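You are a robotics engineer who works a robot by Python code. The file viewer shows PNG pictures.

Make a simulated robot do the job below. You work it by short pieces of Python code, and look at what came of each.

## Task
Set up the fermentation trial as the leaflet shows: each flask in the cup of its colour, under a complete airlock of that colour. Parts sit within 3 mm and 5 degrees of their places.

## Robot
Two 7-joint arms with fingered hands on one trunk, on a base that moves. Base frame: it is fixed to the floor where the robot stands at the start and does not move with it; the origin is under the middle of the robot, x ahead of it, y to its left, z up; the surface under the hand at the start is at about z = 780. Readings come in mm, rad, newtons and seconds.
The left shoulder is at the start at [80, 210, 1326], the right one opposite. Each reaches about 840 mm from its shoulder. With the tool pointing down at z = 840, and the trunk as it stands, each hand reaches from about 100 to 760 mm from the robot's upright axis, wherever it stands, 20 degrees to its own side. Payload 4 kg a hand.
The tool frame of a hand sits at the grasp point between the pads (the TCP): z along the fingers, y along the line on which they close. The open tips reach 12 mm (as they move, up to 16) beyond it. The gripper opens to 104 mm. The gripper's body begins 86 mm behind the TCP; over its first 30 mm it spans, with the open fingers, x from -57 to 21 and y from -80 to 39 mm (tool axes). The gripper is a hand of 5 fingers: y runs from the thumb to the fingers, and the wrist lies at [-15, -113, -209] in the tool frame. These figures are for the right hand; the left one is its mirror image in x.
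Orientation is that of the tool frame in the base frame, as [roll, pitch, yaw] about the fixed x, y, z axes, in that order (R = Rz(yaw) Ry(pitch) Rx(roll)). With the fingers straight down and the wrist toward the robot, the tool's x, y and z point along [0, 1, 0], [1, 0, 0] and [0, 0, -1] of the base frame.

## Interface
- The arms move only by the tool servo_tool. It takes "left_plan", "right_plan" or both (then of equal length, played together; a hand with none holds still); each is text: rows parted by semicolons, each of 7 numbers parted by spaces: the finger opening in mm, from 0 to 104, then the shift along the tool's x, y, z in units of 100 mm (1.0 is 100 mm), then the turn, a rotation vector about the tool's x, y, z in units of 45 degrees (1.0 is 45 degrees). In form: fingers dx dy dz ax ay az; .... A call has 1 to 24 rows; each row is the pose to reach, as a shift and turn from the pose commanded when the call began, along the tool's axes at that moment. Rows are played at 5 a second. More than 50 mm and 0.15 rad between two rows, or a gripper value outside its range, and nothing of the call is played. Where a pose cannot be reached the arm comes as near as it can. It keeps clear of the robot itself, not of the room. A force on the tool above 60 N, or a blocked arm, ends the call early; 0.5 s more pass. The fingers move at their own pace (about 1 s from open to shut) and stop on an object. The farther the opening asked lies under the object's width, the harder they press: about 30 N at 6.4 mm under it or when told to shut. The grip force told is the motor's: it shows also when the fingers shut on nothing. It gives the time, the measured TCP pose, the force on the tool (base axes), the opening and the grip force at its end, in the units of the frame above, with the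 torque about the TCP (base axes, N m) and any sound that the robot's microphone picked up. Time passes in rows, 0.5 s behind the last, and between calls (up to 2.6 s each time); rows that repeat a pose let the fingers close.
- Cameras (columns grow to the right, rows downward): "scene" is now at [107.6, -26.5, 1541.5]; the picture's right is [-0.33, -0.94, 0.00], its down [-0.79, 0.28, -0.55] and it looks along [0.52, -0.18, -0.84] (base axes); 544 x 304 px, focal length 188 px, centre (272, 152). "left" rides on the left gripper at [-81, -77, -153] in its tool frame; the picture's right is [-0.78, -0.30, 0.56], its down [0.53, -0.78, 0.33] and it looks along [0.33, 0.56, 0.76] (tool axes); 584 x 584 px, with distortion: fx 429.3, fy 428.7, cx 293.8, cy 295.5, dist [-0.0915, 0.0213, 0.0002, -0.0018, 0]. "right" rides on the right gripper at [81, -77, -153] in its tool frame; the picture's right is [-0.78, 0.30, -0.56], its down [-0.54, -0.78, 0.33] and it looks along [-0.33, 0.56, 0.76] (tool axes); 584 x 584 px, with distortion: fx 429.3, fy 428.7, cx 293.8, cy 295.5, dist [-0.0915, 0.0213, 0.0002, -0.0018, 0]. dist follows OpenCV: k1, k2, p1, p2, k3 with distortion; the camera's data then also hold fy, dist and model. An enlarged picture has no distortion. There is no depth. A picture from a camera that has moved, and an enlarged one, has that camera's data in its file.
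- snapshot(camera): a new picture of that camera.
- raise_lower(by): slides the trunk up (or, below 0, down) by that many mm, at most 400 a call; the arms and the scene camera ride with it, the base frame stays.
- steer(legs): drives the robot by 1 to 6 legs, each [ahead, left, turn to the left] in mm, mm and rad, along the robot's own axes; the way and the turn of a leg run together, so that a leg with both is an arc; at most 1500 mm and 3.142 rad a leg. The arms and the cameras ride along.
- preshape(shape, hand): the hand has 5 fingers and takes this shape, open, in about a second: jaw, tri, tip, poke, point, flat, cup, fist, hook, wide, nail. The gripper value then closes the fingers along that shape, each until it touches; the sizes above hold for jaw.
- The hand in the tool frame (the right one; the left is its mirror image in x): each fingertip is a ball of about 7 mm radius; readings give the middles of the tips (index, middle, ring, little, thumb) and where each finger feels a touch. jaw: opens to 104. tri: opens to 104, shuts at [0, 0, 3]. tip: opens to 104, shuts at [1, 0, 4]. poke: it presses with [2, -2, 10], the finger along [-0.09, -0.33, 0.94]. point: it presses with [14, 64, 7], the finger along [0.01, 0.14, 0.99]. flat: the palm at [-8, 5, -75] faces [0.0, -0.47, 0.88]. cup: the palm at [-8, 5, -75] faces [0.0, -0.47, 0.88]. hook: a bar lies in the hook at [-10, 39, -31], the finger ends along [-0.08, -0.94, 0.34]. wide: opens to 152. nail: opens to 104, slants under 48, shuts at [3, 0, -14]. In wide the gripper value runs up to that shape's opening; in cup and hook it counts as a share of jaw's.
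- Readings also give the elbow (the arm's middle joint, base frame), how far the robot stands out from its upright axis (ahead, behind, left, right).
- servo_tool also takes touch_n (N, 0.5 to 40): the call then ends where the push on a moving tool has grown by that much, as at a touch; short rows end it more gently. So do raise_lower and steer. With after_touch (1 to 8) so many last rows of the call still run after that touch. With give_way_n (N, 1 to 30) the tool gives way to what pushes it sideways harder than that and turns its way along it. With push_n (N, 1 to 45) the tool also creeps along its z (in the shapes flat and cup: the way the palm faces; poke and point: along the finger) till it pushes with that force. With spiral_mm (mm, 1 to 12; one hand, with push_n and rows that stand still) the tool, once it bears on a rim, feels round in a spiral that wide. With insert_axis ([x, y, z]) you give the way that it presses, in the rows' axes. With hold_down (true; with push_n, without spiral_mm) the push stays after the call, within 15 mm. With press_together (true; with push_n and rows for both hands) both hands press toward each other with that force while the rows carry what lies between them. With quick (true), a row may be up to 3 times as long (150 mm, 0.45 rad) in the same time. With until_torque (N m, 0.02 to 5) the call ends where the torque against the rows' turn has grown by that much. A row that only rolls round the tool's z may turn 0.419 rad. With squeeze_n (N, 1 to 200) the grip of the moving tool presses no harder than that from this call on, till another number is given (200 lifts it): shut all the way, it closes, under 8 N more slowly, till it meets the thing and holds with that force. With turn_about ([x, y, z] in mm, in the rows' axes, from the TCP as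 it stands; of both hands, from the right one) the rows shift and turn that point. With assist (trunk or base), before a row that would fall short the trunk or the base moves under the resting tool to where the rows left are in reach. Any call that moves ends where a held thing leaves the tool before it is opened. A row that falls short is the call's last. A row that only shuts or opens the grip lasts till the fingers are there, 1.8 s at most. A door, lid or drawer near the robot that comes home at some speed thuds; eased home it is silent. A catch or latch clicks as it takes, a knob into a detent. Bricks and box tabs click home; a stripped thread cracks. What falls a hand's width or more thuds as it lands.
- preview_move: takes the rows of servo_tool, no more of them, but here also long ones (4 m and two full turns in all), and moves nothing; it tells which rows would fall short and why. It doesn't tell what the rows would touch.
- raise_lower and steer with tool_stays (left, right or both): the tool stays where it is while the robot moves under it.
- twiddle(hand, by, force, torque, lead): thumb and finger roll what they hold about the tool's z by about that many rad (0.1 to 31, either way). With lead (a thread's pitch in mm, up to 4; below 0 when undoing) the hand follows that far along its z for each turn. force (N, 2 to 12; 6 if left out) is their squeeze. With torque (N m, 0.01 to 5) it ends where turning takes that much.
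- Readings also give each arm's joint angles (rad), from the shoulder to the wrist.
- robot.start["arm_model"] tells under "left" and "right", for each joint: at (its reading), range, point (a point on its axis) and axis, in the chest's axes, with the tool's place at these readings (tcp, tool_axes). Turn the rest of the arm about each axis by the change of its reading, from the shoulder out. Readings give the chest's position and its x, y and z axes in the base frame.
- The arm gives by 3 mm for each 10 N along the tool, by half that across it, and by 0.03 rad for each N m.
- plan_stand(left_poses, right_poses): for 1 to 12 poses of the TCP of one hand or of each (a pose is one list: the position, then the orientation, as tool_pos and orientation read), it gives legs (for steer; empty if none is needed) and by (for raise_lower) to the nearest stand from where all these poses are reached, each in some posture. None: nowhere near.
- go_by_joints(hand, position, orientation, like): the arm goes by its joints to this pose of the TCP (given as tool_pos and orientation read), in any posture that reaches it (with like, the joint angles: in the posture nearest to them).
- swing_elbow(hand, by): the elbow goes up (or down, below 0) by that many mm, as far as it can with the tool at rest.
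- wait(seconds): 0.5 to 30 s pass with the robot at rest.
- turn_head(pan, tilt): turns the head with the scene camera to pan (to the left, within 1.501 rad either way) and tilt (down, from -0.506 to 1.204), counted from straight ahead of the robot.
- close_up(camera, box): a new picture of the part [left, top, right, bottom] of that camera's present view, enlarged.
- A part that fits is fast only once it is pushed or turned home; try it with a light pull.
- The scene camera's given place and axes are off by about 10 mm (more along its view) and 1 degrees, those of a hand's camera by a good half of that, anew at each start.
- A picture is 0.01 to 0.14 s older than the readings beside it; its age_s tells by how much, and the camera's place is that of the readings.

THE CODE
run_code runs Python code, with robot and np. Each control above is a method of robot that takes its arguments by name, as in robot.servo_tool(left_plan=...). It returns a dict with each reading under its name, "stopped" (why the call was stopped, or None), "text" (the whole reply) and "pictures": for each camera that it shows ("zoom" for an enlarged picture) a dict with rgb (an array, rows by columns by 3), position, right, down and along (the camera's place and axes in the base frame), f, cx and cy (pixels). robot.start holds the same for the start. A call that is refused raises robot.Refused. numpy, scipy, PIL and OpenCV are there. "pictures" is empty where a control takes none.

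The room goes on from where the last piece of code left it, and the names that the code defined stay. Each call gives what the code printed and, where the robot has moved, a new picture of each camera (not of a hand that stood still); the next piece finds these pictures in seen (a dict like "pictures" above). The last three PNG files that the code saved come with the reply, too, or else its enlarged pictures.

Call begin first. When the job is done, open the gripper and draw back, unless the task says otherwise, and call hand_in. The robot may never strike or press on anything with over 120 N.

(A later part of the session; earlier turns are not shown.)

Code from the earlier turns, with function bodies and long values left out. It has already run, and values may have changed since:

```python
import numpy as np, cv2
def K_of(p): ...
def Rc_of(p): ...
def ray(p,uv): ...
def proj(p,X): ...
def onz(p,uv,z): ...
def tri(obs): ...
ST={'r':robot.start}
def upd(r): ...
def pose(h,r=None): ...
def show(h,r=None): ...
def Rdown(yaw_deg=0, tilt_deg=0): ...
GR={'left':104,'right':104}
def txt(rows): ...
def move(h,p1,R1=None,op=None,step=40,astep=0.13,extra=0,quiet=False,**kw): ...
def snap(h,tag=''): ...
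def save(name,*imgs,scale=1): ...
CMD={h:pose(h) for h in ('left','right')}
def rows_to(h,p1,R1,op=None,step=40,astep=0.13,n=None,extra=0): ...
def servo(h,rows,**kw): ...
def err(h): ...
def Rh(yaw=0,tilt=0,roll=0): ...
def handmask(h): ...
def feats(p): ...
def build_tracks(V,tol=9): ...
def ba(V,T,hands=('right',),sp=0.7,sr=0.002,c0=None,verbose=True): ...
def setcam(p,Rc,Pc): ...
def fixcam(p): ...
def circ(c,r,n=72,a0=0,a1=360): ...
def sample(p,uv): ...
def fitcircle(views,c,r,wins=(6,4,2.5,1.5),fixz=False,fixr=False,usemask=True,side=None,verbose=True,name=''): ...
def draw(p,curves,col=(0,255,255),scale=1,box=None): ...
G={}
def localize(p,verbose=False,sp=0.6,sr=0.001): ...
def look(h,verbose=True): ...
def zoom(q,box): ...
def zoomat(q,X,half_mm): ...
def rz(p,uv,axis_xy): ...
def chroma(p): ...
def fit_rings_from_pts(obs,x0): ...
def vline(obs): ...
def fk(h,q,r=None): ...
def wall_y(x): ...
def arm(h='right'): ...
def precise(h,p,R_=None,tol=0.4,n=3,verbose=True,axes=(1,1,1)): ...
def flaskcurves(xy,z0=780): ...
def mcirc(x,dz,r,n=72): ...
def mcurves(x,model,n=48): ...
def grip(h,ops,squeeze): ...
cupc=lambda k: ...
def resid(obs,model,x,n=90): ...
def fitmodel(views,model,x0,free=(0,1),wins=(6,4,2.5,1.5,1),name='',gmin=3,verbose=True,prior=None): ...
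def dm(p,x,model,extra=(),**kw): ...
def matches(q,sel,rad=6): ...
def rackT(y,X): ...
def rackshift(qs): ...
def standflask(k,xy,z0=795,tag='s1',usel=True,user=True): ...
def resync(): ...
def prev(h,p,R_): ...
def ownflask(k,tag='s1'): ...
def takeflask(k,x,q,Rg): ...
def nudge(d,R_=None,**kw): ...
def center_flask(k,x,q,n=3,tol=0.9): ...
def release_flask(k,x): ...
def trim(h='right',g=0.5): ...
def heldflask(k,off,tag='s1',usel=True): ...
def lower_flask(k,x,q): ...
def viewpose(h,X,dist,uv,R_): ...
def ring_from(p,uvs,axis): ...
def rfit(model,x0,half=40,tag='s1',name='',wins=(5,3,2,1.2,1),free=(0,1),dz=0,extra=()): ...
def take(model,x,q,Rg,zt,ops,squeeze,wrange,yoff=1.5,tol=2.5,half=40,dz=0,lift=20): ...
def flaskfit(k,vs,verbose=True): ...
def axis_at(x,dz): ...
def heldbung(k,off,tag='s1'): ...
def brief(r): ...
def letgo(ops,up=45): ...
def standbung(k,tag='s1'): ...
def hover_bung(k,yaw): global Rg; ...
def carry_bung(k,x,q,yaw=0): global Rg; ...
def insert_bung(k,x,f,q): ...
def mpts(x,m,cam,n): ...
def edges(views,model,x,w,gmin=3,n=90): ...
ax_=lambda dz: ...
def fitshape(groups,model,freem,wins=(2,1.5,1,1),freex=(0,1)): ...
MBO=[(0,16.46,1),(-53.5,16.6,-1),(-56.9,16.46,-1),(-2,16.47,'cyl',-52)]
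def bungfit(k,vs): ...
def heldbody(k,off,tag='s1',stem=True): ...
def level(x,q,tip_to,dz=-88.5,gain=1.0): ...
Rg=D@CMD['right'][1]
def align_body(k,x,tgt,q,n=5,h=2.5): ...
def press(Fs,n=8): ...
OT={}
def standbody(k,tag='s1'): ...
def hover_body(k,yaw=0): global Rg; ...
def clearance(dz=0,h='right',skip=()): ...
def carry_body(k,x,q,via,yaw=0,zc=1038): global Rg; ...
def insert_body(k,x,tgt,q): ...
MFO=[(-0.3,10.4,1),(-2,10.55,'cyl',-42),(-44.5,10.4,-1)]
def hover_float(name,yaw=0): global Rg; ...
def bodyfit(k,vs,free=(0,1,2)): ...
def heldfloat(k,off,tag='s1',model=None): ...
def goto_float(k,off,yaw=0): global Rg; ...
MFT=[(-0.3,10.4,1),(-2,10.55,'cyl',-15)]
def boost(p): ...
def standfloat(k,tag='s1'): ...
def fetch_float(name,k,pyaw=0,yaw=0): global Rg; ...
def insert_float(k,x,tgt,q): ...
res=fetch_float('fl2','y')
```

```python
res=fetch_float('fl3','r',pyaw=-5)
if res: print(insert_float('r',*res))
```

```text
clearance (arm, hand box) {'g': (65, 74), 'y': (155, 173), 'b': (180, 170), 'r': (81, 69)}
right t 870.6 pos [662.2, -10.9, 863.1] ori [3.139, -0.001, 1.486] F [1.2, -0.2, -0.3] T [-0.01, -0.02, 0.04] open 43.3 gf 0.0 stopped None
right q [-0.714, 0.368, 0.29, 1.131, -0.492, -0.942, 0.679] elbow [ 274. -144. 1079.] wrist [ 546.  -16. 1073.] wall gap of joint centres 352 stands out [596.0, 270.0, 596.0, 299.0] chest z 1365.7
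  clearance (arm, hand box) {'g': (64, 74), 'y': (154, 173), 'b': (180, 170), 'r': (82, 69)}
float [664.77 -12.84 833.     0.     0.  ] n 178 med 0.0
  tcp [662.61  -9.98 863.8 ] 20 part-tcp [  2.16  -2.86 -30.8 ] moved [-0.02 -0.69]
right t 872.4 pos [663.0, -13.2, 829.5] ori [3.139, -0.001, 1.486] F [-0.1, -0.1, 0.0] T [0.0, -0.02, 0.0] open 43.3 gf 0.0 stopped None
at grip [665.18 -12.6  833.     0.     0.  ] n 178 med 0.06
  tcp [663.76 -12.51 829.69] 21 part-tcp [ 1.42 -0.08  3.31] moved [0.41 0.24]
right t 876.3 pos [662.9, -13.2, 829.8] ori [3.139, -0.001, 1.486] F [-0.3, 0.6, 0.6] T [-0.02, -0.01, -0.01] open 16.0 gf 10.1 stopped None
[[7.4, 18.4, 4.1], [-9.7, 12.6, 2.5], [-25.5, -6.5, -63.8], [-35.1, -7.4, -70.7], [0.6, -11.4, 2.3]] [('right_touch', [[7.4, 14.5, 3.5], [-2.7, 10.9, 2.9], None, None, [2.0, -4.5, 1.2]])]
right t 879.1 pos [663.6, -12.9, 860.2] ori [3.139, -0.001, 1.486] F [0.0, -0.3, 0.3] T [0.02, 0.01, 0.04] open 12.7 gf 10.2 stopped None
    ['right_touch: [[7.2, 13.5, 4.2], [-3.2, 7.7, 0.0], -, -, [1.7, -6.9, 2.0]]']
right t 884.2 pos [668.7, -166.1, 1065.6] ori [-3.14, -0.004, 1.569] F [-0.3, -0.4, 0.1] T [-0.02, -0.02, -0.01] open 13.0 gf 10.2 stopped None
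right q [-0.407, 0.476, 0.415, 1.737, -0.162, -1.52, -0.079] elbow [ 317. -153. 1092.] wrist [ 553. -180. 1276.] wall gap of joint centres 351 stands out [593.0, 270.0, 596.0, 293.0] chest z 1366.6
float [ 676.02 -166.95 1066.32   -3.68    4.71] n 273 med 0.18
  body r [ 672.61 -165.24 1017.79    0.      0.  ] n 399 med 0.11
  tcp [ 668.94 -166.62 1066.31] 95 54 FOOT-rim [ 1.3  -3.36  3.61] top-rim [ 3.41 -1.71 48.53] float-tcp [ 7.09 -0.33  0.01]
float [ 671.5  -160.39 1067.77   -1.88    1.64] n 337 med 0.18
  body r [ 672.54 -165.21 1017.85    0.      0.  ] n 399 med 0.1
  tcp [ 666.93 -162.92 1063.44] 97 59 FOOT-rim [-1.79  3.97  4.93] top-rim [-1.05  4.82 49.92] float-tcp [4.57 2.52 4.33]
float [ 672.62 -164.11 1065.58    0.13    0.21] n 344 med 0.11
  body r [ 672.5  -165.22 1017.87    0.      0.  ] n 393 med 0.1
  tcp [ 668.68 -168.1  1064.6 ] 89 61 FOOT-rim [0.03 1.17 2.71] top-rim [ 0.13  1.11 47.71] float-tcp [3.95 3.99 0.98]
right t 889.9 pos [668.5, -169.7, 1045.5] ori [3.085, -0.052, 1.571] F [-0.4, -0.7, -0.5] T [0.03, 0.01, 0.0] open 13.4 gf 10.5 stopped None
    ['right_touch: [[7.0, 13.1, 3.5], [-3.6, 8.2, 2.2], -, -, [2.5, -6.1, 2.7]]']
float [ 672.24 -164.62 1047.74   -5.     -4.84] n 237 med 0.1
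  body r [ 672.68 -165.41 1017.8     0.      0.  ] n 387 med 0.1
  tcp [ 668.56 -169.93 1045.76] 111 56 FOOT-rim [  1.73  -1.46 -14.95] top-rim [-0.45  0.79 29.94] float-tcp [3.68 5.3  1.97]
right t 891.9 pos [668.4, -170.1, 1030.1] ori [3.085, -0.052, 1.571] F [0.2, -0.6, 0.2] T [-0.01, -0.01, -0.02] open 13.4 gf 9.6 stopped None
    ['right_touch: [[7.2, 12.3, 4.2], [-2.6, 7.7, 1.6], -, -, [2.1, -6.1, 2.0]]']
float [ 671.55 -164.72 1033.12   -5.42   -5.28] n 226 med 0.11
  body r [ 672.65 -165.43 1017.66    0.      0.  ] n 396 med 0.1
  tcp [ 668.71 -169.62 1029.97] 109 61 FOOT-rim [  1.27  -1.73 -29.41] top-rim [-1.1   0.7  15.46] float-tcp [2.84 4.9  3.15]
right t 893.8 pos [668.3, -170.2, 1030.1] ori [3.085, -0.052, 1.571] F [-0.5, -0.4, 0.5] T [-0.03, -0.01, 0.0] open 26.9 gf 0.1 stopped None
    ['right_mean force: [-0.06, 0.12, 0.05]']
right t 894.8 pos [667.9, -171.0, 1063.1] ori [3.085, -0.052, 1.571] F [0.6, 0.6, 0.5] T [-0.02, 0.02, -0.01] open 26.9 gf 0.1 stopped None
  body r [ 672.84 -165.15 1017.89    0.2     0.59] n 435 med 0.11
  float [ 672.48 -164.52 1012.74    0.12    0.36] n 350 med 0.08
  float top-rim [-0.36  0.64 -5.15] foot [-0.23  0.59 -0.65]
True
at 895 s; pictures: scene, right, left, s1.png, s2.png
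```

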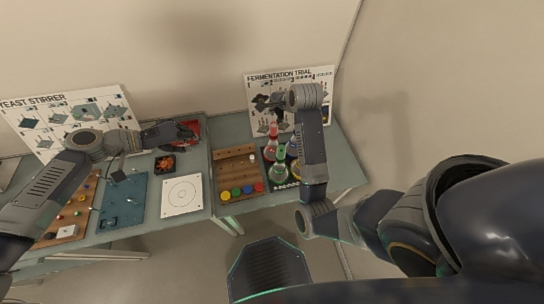

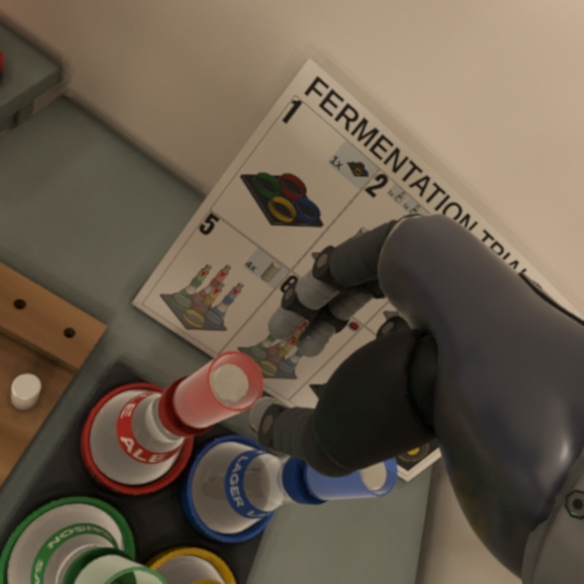

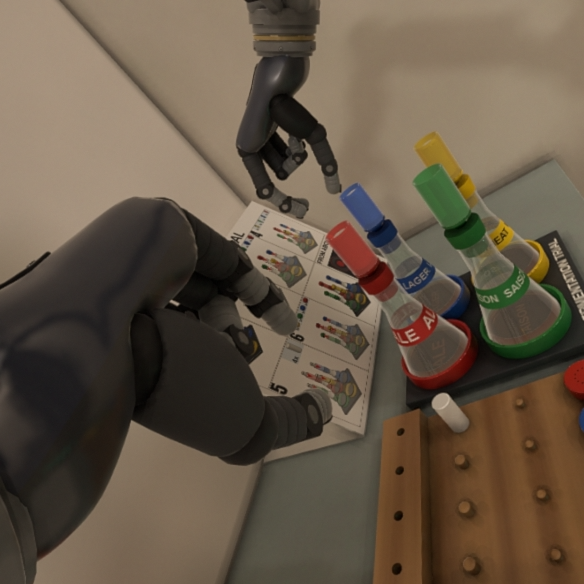

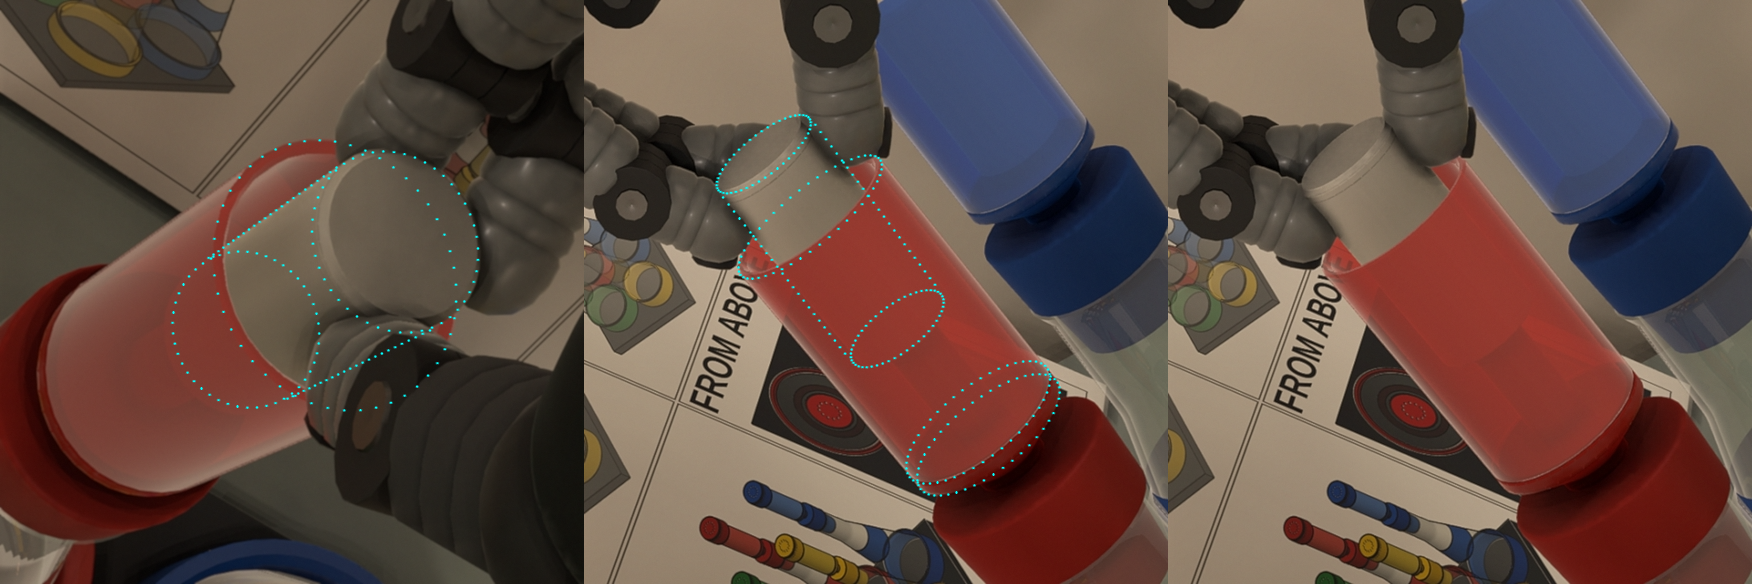

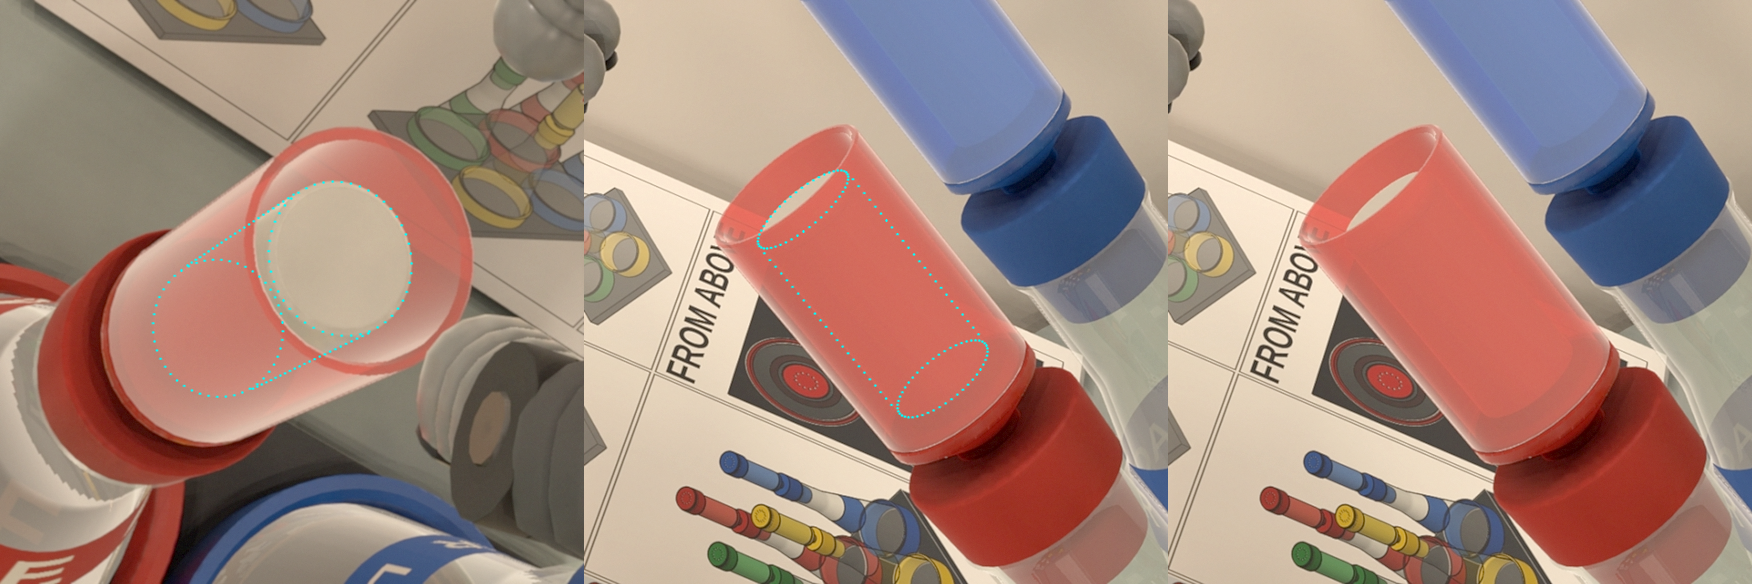

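```python
res=fetch_float('fl4','g',pyaw=-18)
if res: print(insert_float('g',*res))
```

```text
clearance (arm, hand box) {'g': (39, 43), 'y': (140, 140), 'b': (144, 113), 'r': (49, 15)}
right t 901.2 pos [659.4, -63.1, 864.0] ori [-3.139, 0.0, 1.255] F [-1.1, 0.1, 0.3] T [0.03, 0.02, -0.03] open 39.3 gf 0.1 stopped None
right q [-0.682, 0.33, 0.312, 1.18, -0.572, -1.026, 0.857] elbow [ 267. -154. 1077.] wrist [ 546.  -41. 1074.] wall gap of joint centres 351 stands out [591.0, 270.0, 597.0, 299.0] chest z 1366.6
  clearance (arm, hand box) {'g': (35, 40), 'y': (135, 137), 'b': (141, 110), 'r': (46, 12)}
float [663.25 -62.72 833.     0.     0.  ] n 178 med 0.0
  tcp [660.16 -62.85 863.67] 69 part-tcp [  3.09   0.13 -30.67] moved [ 0.26 -0.6 ]
right t 902.9 pos [662.3, -61.8, 831.0] ori [-3.139, 0.0, 1.255] F [-0.7, -0.5, 0.0] T [0.01, -0.01, 0.01] open 39.3 gf 0.1 stopped None
at grip [663.48 -62.61 833.     0.     0.  ] n 180 med 0.0
  tcp [662.07 -61.61 831.36] 54 part-tcp [ 1.41 -1.    1.64] moved [0.24 0.11]
right t 903.4 pos [662.6, -62.0, 829.9] ori [-3.139, 0.002, 1.255] F [0.5, -0.3, -0.4] T [0.0, 0.0, -0.01] open 39.3 gf 0.0 stopped None
at grip [663.1  -62.61 833.     0.     0.  ] n 180 med 0.0
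  tcp [662.55 -61.39 830.13] 58 part-tcp [ 0.55 -1.23  2.87] moved [-0.39 -0.  ]
right t 906.5 pos [662.7, -61.9, 830.1] ori [-3.139, 0.0, 1.255] F [-0.5, 0.0, 0.1] T [0.02, 0.04, -0.01] open 15.3 gf 9.8 stopped None
[[8.4, 13.8, 3.1], [-8.8, 15.6, 2.9], [-25.5, -6.0, -62.7], [-37.2, -6.6, -68.4], [-0.2, -12.7, 2.8]] [('right_touch', [[6.7, 10.4, 3.6], [-4.9, 11.9, 2.5], None, None, [0.0, -6.9, 2.8]])]
right t 909.1 pos [662.8, -62.2, 858.3] ori [-3.139, 0.0, 1.255] F [0.4, -0.1, -0.4] T [-0.01, 0.01, -0.04] open 15.7 gf 10.2 stopped None
    ['right_touch: [[5.8, 9.6, 2.8], [-6.3, 11.0, 2.3], -, -, [0.5, -7.3, 2.0]]']
right t 914.2 pos [560.1, -160.3, 1067.0] ori [3.139, 0.003, 1.576] F [-0.6, -0.9, -0.4] T [0.0, 0.02, -0.02] open 15.4 gf 9.7 stopped None
right q [-0.538, 0.15, 0.421, 2.14, -0.119, -1.625, 0.044] elbow [ 228. -188. 1067.] wrist [ 443. -175. 1277.] wall gap of joint centres 351 stands out [519.0, 270.0, 597.0, 297.0] chest z 1366.2
float [ 562.73 -162.08 1069.2     0.42    2.73] n 317 med 0.1
  body g [ 562.48 -160.08 1017.45    0.      0.  ] n 435 med 0.2
  tcp [ 561.01 -160.69 1067.83] 219 16 FOOT-rim [-0.98 -1.81  6.77] top-rim [ 0.25 -2.   51.75] float-tcp [ 1.72 -1.39  1.37]
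float [ 563.15 -160.38 1065.47    0.4     1.45] n 324 med 0.2
  body g [ 562.63 -160.14 1017.32    0.      0.  ] n 413 med 0.19
  tcp [ 559.62 -158.68 1060.62] 222 14 FOOT-rim [-0.13 -0.06  3.15] top-rim [ 0.52 -0.23 48.15] float-tcp [ 3.54 -1.69  4.85]
right t 919.2 pos [559.9, -159.2, 1044.1] ori [3.121, 0.001, 1.576] F [0.2, 0.9, -0.6] T [0.03, 0.03, 0.0] open 14.5 gf 10.3 stopped None
    ['right_touch: [[5.7, 10.3, 3.5], [-5.7, 10.9, 2.7], -, -, [0.2, -8.7, 3.5]]']
float [ 563.28 -160.41 1047.13    2.07    2.14] n 219 med 0.12
  body g [ 562.58 -160.   1017.46    0.      0.  ] n 407 med 0.19
  tcp [ 559.59 -158.99 1043.65] 239 13 FOOT-rim [ -0.25   0.52 -15.31] top-rim [ 0.71 -0.41 29.67] float-tcp [ 3.69 -1.42  3.48]
right t 920.9 pos [559.9, -160.1, 1032.6] ori [3.121, 0.003, 1.576] F [-1.1, -0.5, -0.5] T [-0.03, -0.02, 0.01] open 14.5 gf 10.0 stopped None
    ['right_touch: [[5.6, 9.7, 3.4], [-5.1, 10.6, 3.0], -, -, [-0.2, -7.9, 3.8]]']
float [ 562.86 -161.32 1034.92   -1.37    2.  ] n 227 med 0.11
  body g [ 562.57 -160.24 1017.22    0.      0.  ] n 378 med 0.18
  tcp [ 560.25 -160.03 1032.15] 240 14 FOOT-rim [ -0.61  -1.7  -27.29] top-rim [ 0.29 -1.08 17.7 ] float-tcp [ 2.61 -1.3   2.77]
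float [ 559.91 -156.65 1040.64  -11.69    5.78] n 224 med 0.26
  body g [ 562.61 -160.12 1017.4     0.      0.  ] n 393 med 0.2
  tcp [ 558.33 -158.93 1032.76] 230 13 FOOT-rim [ -5.29  -1.78 -21.37] top-rim [-2.69  3.47 23.24] float-tcp [1.58 2.28 7.88]
float [ 565.63 -161.68 1033.55   -2.98    1.84] n 218 med 0.16
  body g [ 562.58 -160.01 1017.47    0.      0.  ] n 396 med 0.2
  tcp [ 563.3  -159.01 1029.84] 235 11 FOOT-rim [  2.22  -3.01 -28.89] top-rim [ 3.05 -1.67 16.08] float-tcp [ 2.33 -2.67  3.71]
right t 924.0 pos [563.1, -158.7, 1030.7] ori [3.121, 0.003, 1.576] F [-0.1, -0.5, 0.3] T [-0.03, -0.04, 0.0] open 29.0 gf 0.1 stopped None
    ['right_mean force: [-0.19, 0.14, 0.01]']
right t 925.0 pos [563.1, -161.7, 1064.0] ori [3.119, 0.0, 1.576] F [0.1, -1.0, 0.0] T [0.0, -0.01, -0.01] open 29.0 gf 0.0 stopped None
  body g [ 562.86 -160.39 1017.48    0.49    0.67] n 430 med 0.17
  float [ 565.83 -161.9  1012.22    0.69    1.24] n 298 med 0.06
  float top-rim [ 2.97 -1.51 -5.26] foot [ 2.74 -1.44 -0.76]
True
at 925 s; pictures: scene, right, left, s1.png, s2.png
```

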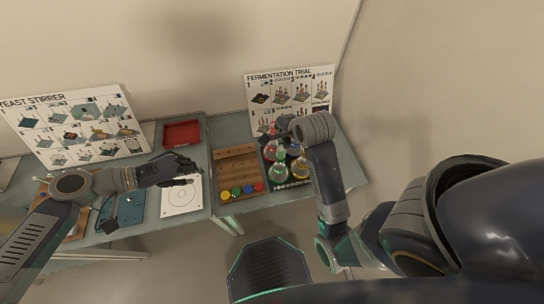

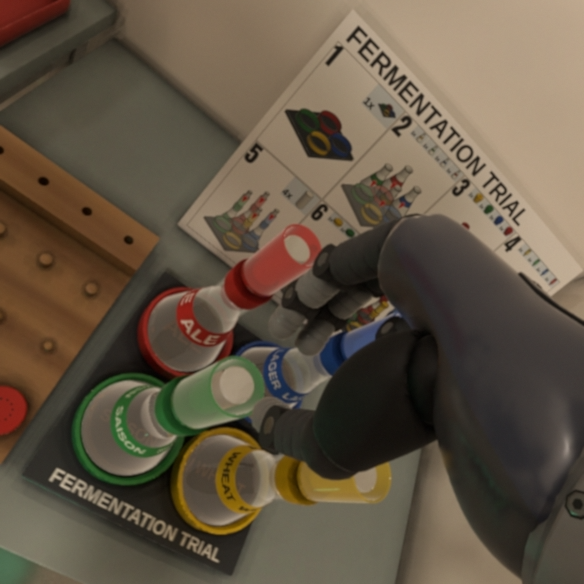

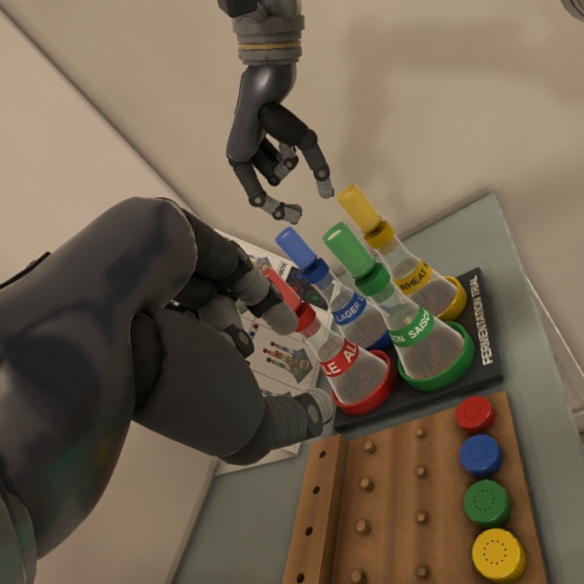

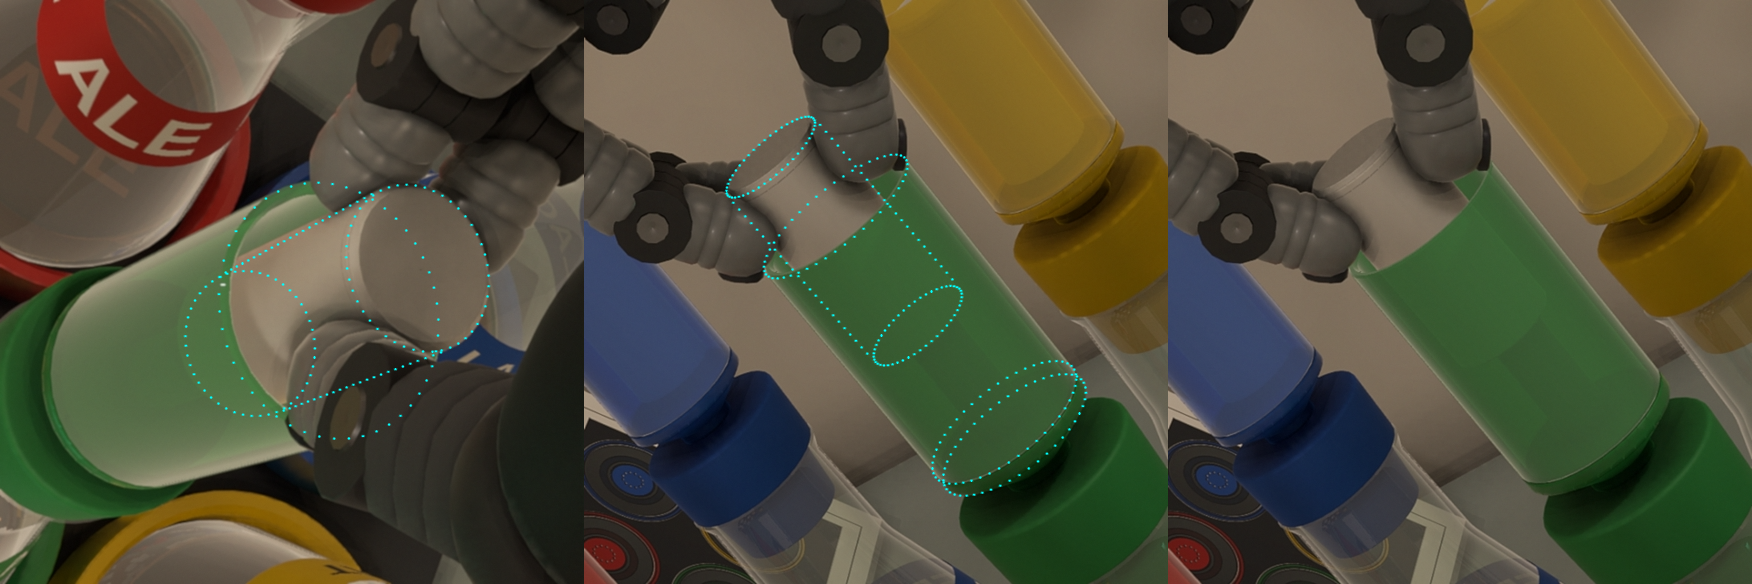

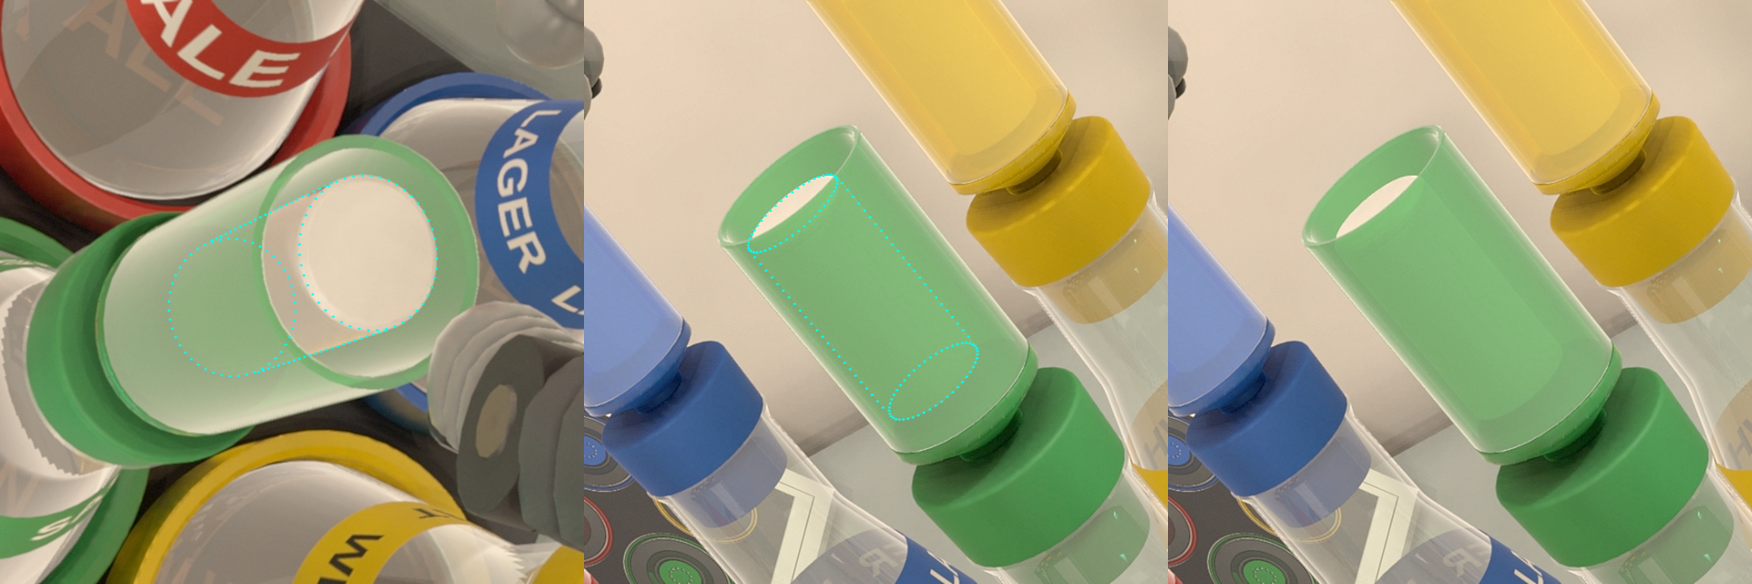

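```python
move('right',[560,-160,1090],Rh(0,15),step=20)
r=upd(robot.preshape(shape='poke',hand='right')); print(r['right_opening'],r['right_fingertips']); GR['right']=r['right_opening']
r=upd(robot.wait(seconds=1)); print(r['text'])
q=look('right'); ql=look('left'); tip=q['tp']+q['tR']@np.array(r['right_fingertips'][0])
a=zoomat(q,tip,50); b=zoomat(ql,tip+[0,0,10],90)
save('s1',draw(a,[tip]),draw(b,[tip]))
```

```text
right t 925.9 pos [560.2, -161.1, 1089.6] ori [2.879, -0.001, 1.567] F [-0.4, 0.1, -0.4] T [0.01, 0.01, -0.02] open 29.4 gf 0.0 stopped None
0.0 [[1.8, 5.6, 5.0], [-9.4, -3.6, -42.0], [-25.4, -7.1, -52.1], [-39.6, -9.5, -54.3], [11.1, 1.7, -38.6]]
t: 928.5
left_tool_pos: [505.4, 122.3, 1076.7]
left_orientation: [2.583, 0.003, 0.177]
left_contact_force: [0.4, -0.5, -0.5]
left_mean force: [-0.28, -0.18, 0.3]
left_wrist_torque: [0.02, -0.01, 0.0]
left_opening: 30.0
left_gripper_force: 0.0
left_shape: tip
left_fingertips: [[-0.7, 21.6, 4.3], [9.1, -4.3, -45.8], [25.0, -7.0, -54.2], [36.2, -7.7, -62.6], [0.0, -23.6, 3.4]]
left_joint angles: [1.477, 1.014, -1.829, 1.799, 2.157, -0.972, -1.426]
left_elbow: [215.8, 465.9, 1210.2]
right_tool_pos: [559.6, -160.7, 1090.5]
right_orientation: [2.875, 0.001, 1.566]
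right_contact_force: [0.5, 0.2, -0.6]
right_mean force: [0.03, 0.05, 0.53]
right_wrist_torque: [-0.01, 0.03, 0.02]
right_opening: 0.0
right_gripper_force: 0.1
right_shape: poke
right_fingertips: [[2.8, -1.2, 3.0], [-8.9, -3.5, -46.6], [-25.5, -6.8, -55.3], [-37.0, -9.1, -61.7], [6.5, -2.8, -41.2]]
right_joint angles: [-0.571, -0.08, 0.37, 2.283, -0.15, -1.311, 0.187]
right_elbow: [169.3, -226.7, 1067.7]
trunk travel left (down, up): [-741.0, 99.0]
robot x, y, heading: [130.0, -0.5, -0.009]
stands out: [465.0, 270.0, 544.0, 298.0]
chest position: [130.9, 1.0, 1364.7]
chest axes: [[1.0, -0.0028, -0.0015], [0.0028, 1.0, -0.0007], [0.0015, 0.0007, 1.0]]
head pan, tilt: [-0.302, 1.002]
loc right 119 med 0.22 d [ 0.02  0.5   0.17 -0.08  0.02  0.18] tp [ 559.62 -160.2  1090.67]
loc left 12 med 0.28 d [-0.6  -0.24  0.09 -0.09  0.2  -0.22] tp [ 504.8   122.06 1076.79]
at 928 s; pictures: scene, right, s1.png
```

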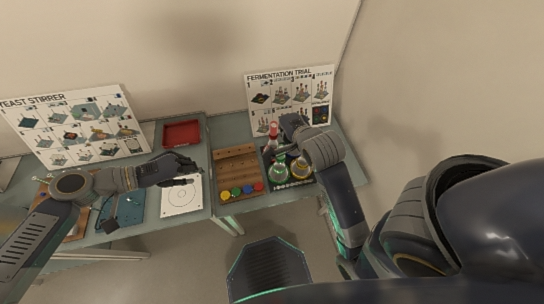

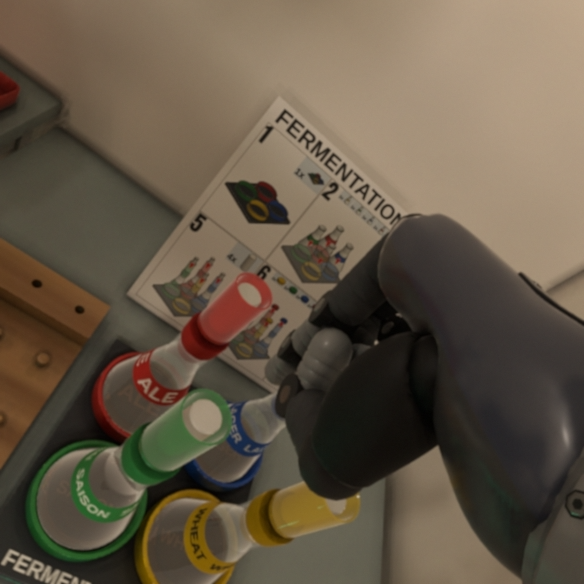

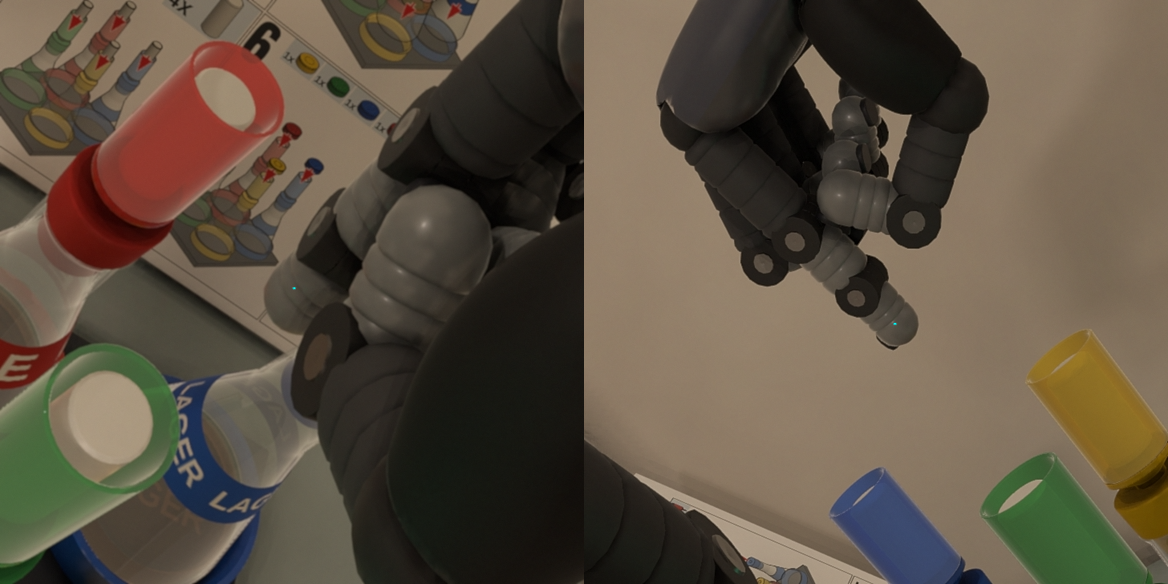

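```python
GR['right']=0
TIP=np.array([2.3,-1.8,3.0]); Rp=Rh(0,15)
def tip_to(X,**kw): return move('right',np.array(X)-Rp@TIP,Rp,**kw)
def tipnow(q): return q['tp']+q['tR']@TIP
trim(g=0.6)
k='g'
tip_to([OT[k][0]+1,OT[k][1]-0.5,1050],step=15,extra=1); trim(g=0.4)
def floatpose(k,tag='s1',init=None,verbose=True):
    q=look('right',False); ql=look('left',False); x0=OT[k]
    a=zoomat(q,x0-[0,0,15],40); b=zoomat(ql,x0-[0,0,20],45)
    g=fitmodel([a,b],MBO,x0,free=range(5),wins=(2.5,1.5,1,1),verbose=False,prior=[3,3,3,3,3])
    i0=np.r_[g[:2]+(init if init is not None else 0),g[2]-5.2]
    x=fitmodel([a,b],[(-0.3,10.4,1)],i0,free=(0,1),wins=(4,3,2,1),verbose=False,prior=[3,3,3,1,1])
    x=fitmodel([a,b],[(-0.3,10.4,1),(-12,10.55,'cyl',-42),(-44.5,10.4,-1)],x,free=range(5),wins=(2,1.5,1),verbose=False,gmin=0.8,prior=[2,2,1,2,2])
    print('  body',g,'float top-rim',x[:3]-g[:3],'foot',axis_at(x,-45)-axis_at(g,-50.2),'tip-rim',tipnow(q)-g[:3])
    save(tag,dm(boost(a),x,MFO),dm(boost(b),x,MFO,extra=[tipnow(q)]),boost(b)); return x,g,q
tip_to([OT[k][0]+1,OT[k][1]-0.5,1030],step=8,extra=1)
x,g,q=floatpose('g',init=np.array([3,-1.5]))
```

```text
right t 930.2 pos [562.3, -162.7, 1053.9] ori [2.875, 0.001, 1.566] F [0.0, 0.5, -0.1] T [-0.01, 0.01, 0.02] open 0.0 gf 0.1 stopped None
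right t 931.3 pos [563.2, -161.9, 1034.1] ori [2.884, 0.0, 1.577] F [-0.6, -0.2, -0.8] T [0.0, -0.05, 0.02] open 0.0 gf 0.1 stopped None
  body [ 562.77 -160.03 1017.97    0.11    0.35] float top-rim [ 2.89 -1.58 -5.3 ] foot [ 2.79 -1.51 -0.1 ] tip-rim [-0.22  1.12 13.14]
at 931 s; pictures: scene, right, s1.png
```

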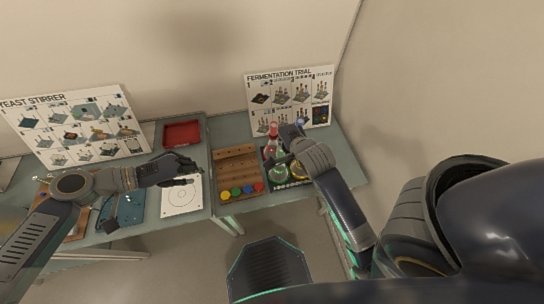

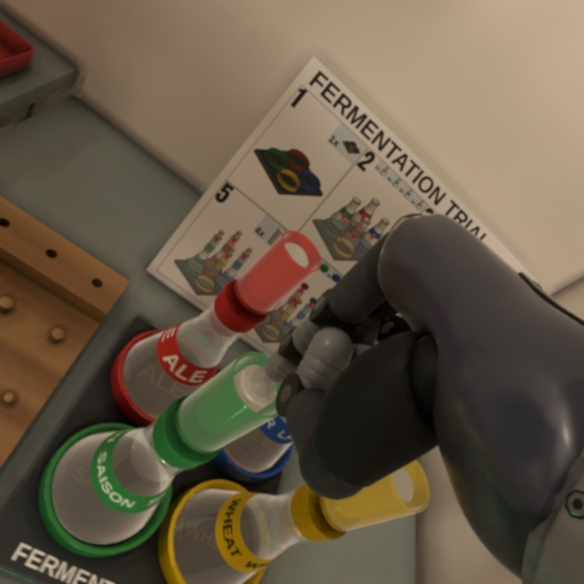

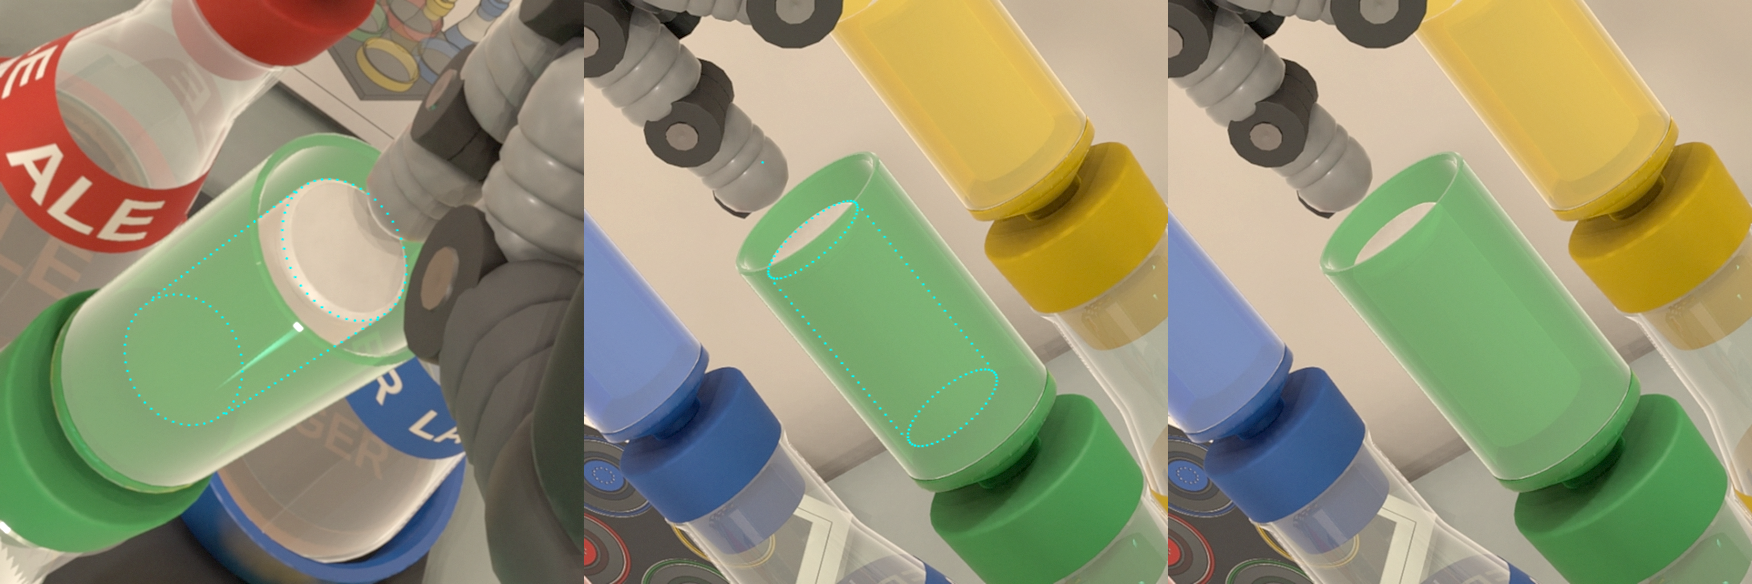

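```python
print(ST['r']['right_fingertips'])
r=nudge([0,-1,-15],step=0.8,touch_n=1.5); brief(r); print(r['right_fingertips'])
x,g,q=floatpose('g',init=np.array([3,-1.5])); r=upd(robot.wait(seconds=0.5)); print(r['right_mean force'],r.get('right_touch'))
```

```text
[[2.9, 1.1, 2.7], [-8.9, -3.5, -46.6], [-25.5, -6.8, -55.3], [-37.0, -9.1, -61.7], [6.5, -2.8, -41.2]]
right t 935.2 pos [565.4, -162.2, 1021.2] ori [2.884, 0.0, 1.577] F [0.1, 0.6, 1.6] T [0.03, 0.01, -0.02] open 0.0 gf 0.1 stopped stopped in row 17 (right hand): the force on the tool changed by as much as was asked; the commanded pose now lies on the row's line, as far along as the tool got
    ['right_touch: [[3.4, 2.0, 10.4], -, -, -, -]', "stopped in row 17 (right hand): the force on the tool changed by as much as was asked; the commanded pose now lies on the row's line, as far along as the tool got"]
[[2.1, 1.1, 3.2], [-8.9, -3.5, -46.6], [-25.5, -6.8, -55.3], [-37.0, -9.1, -61.7], [6.5, -2.8, -41.2]]
  body [ 562.33 -159.74 1018.05   -0.33   -0.47] float top-rim [ 2.36  1.19 -3.99] foot [-4.71  4.27  1.83] tip-rim [ 1.73  0.13 -0.42]
[0.2, 0.43, 1.22] [[3.0, 1.1, 9.9], None, None, None, None]
at 936 s; pictures: scene, right, s1.png
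```

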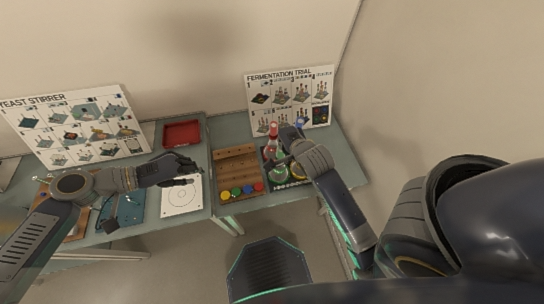

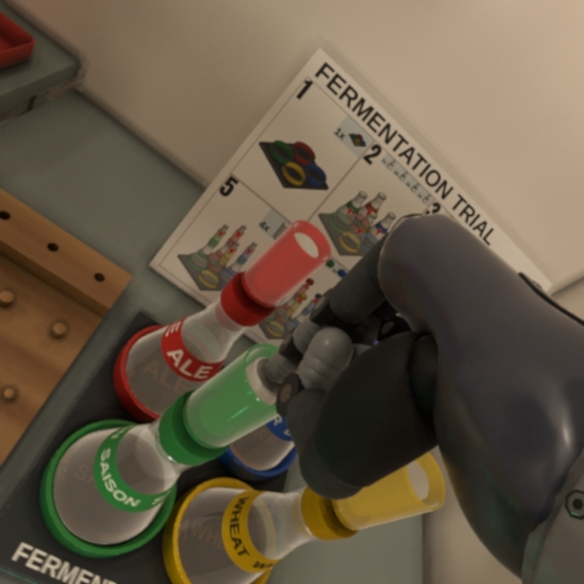

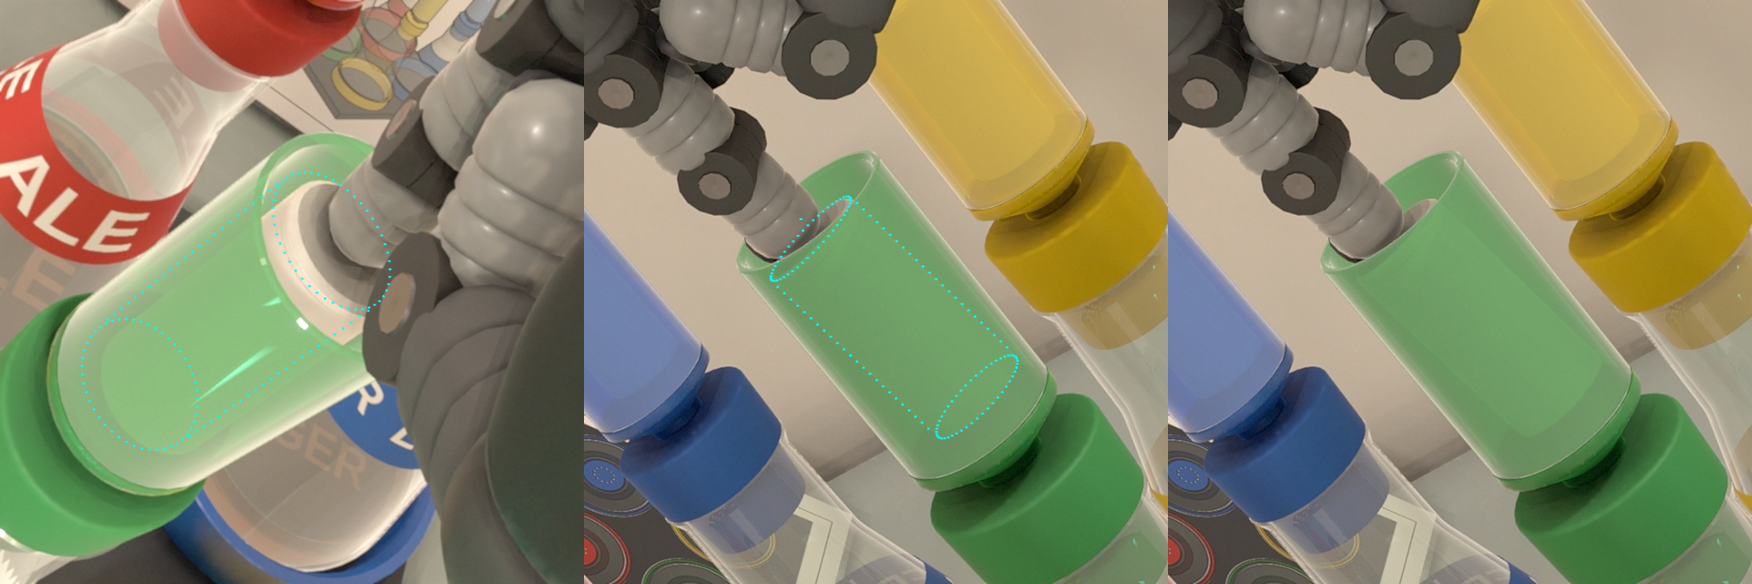

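```python
TIP=np.array([2.5,1.1,3.0])
r=nudge([-3.3,1.0,0],step=0.8,extra=3); brief(r)
x,g,q=floatpose('g',init=np.array([0.5,0]),tag='s1')
r=nudge([0,0,12],step=2,extra=2); brief(r)
x,g,q=floatpose('g',init=np.array([0.5,0]),tag='s2')
```

```text
right t 937.5 pos [563.5, -161.6, 1021.4] ori [2.884, 0.0, 1.577] F [0.7, -0.7, 1.3] T [0.01, -0.03, 0.02] open 0.0 gf 0.1 stopped None
    ['right_mean force: [0.67, 0.06, 1.76]', 'right_touch: [[2.9, 0.2, 9.3], -, -, -, -]']
  body [ 560.76 -159.13 1018.3    -1.02   -1.65] float top-rim [ 0.11  2.68 -2.76] foot [-4.82  5.98  2.71] tip-rim [ 5.15 -0.63  1.08]
right t 939.3 pos [563.2, -163.5, 1033.0] ori [2.884, 0.0, 1.577] F [0.5, -0.1, -0.6] T [0.0, 0.0, 0.01] open 0.0 gf 0.0 stopped None
    ['right_mean force: [0.13, 0.07, -0.23]']
  body [ 562.37 -159.93 1017.95   -0.37   -0.55] float top-rim [ 1.38 -1.38 -5.35] foot [ 1.17 -1.13 -0.15] tip-rim [ 2.7  -1.12 12.2 ]
at 939 s; pictures: scene, right, s1.png, s2.png
```

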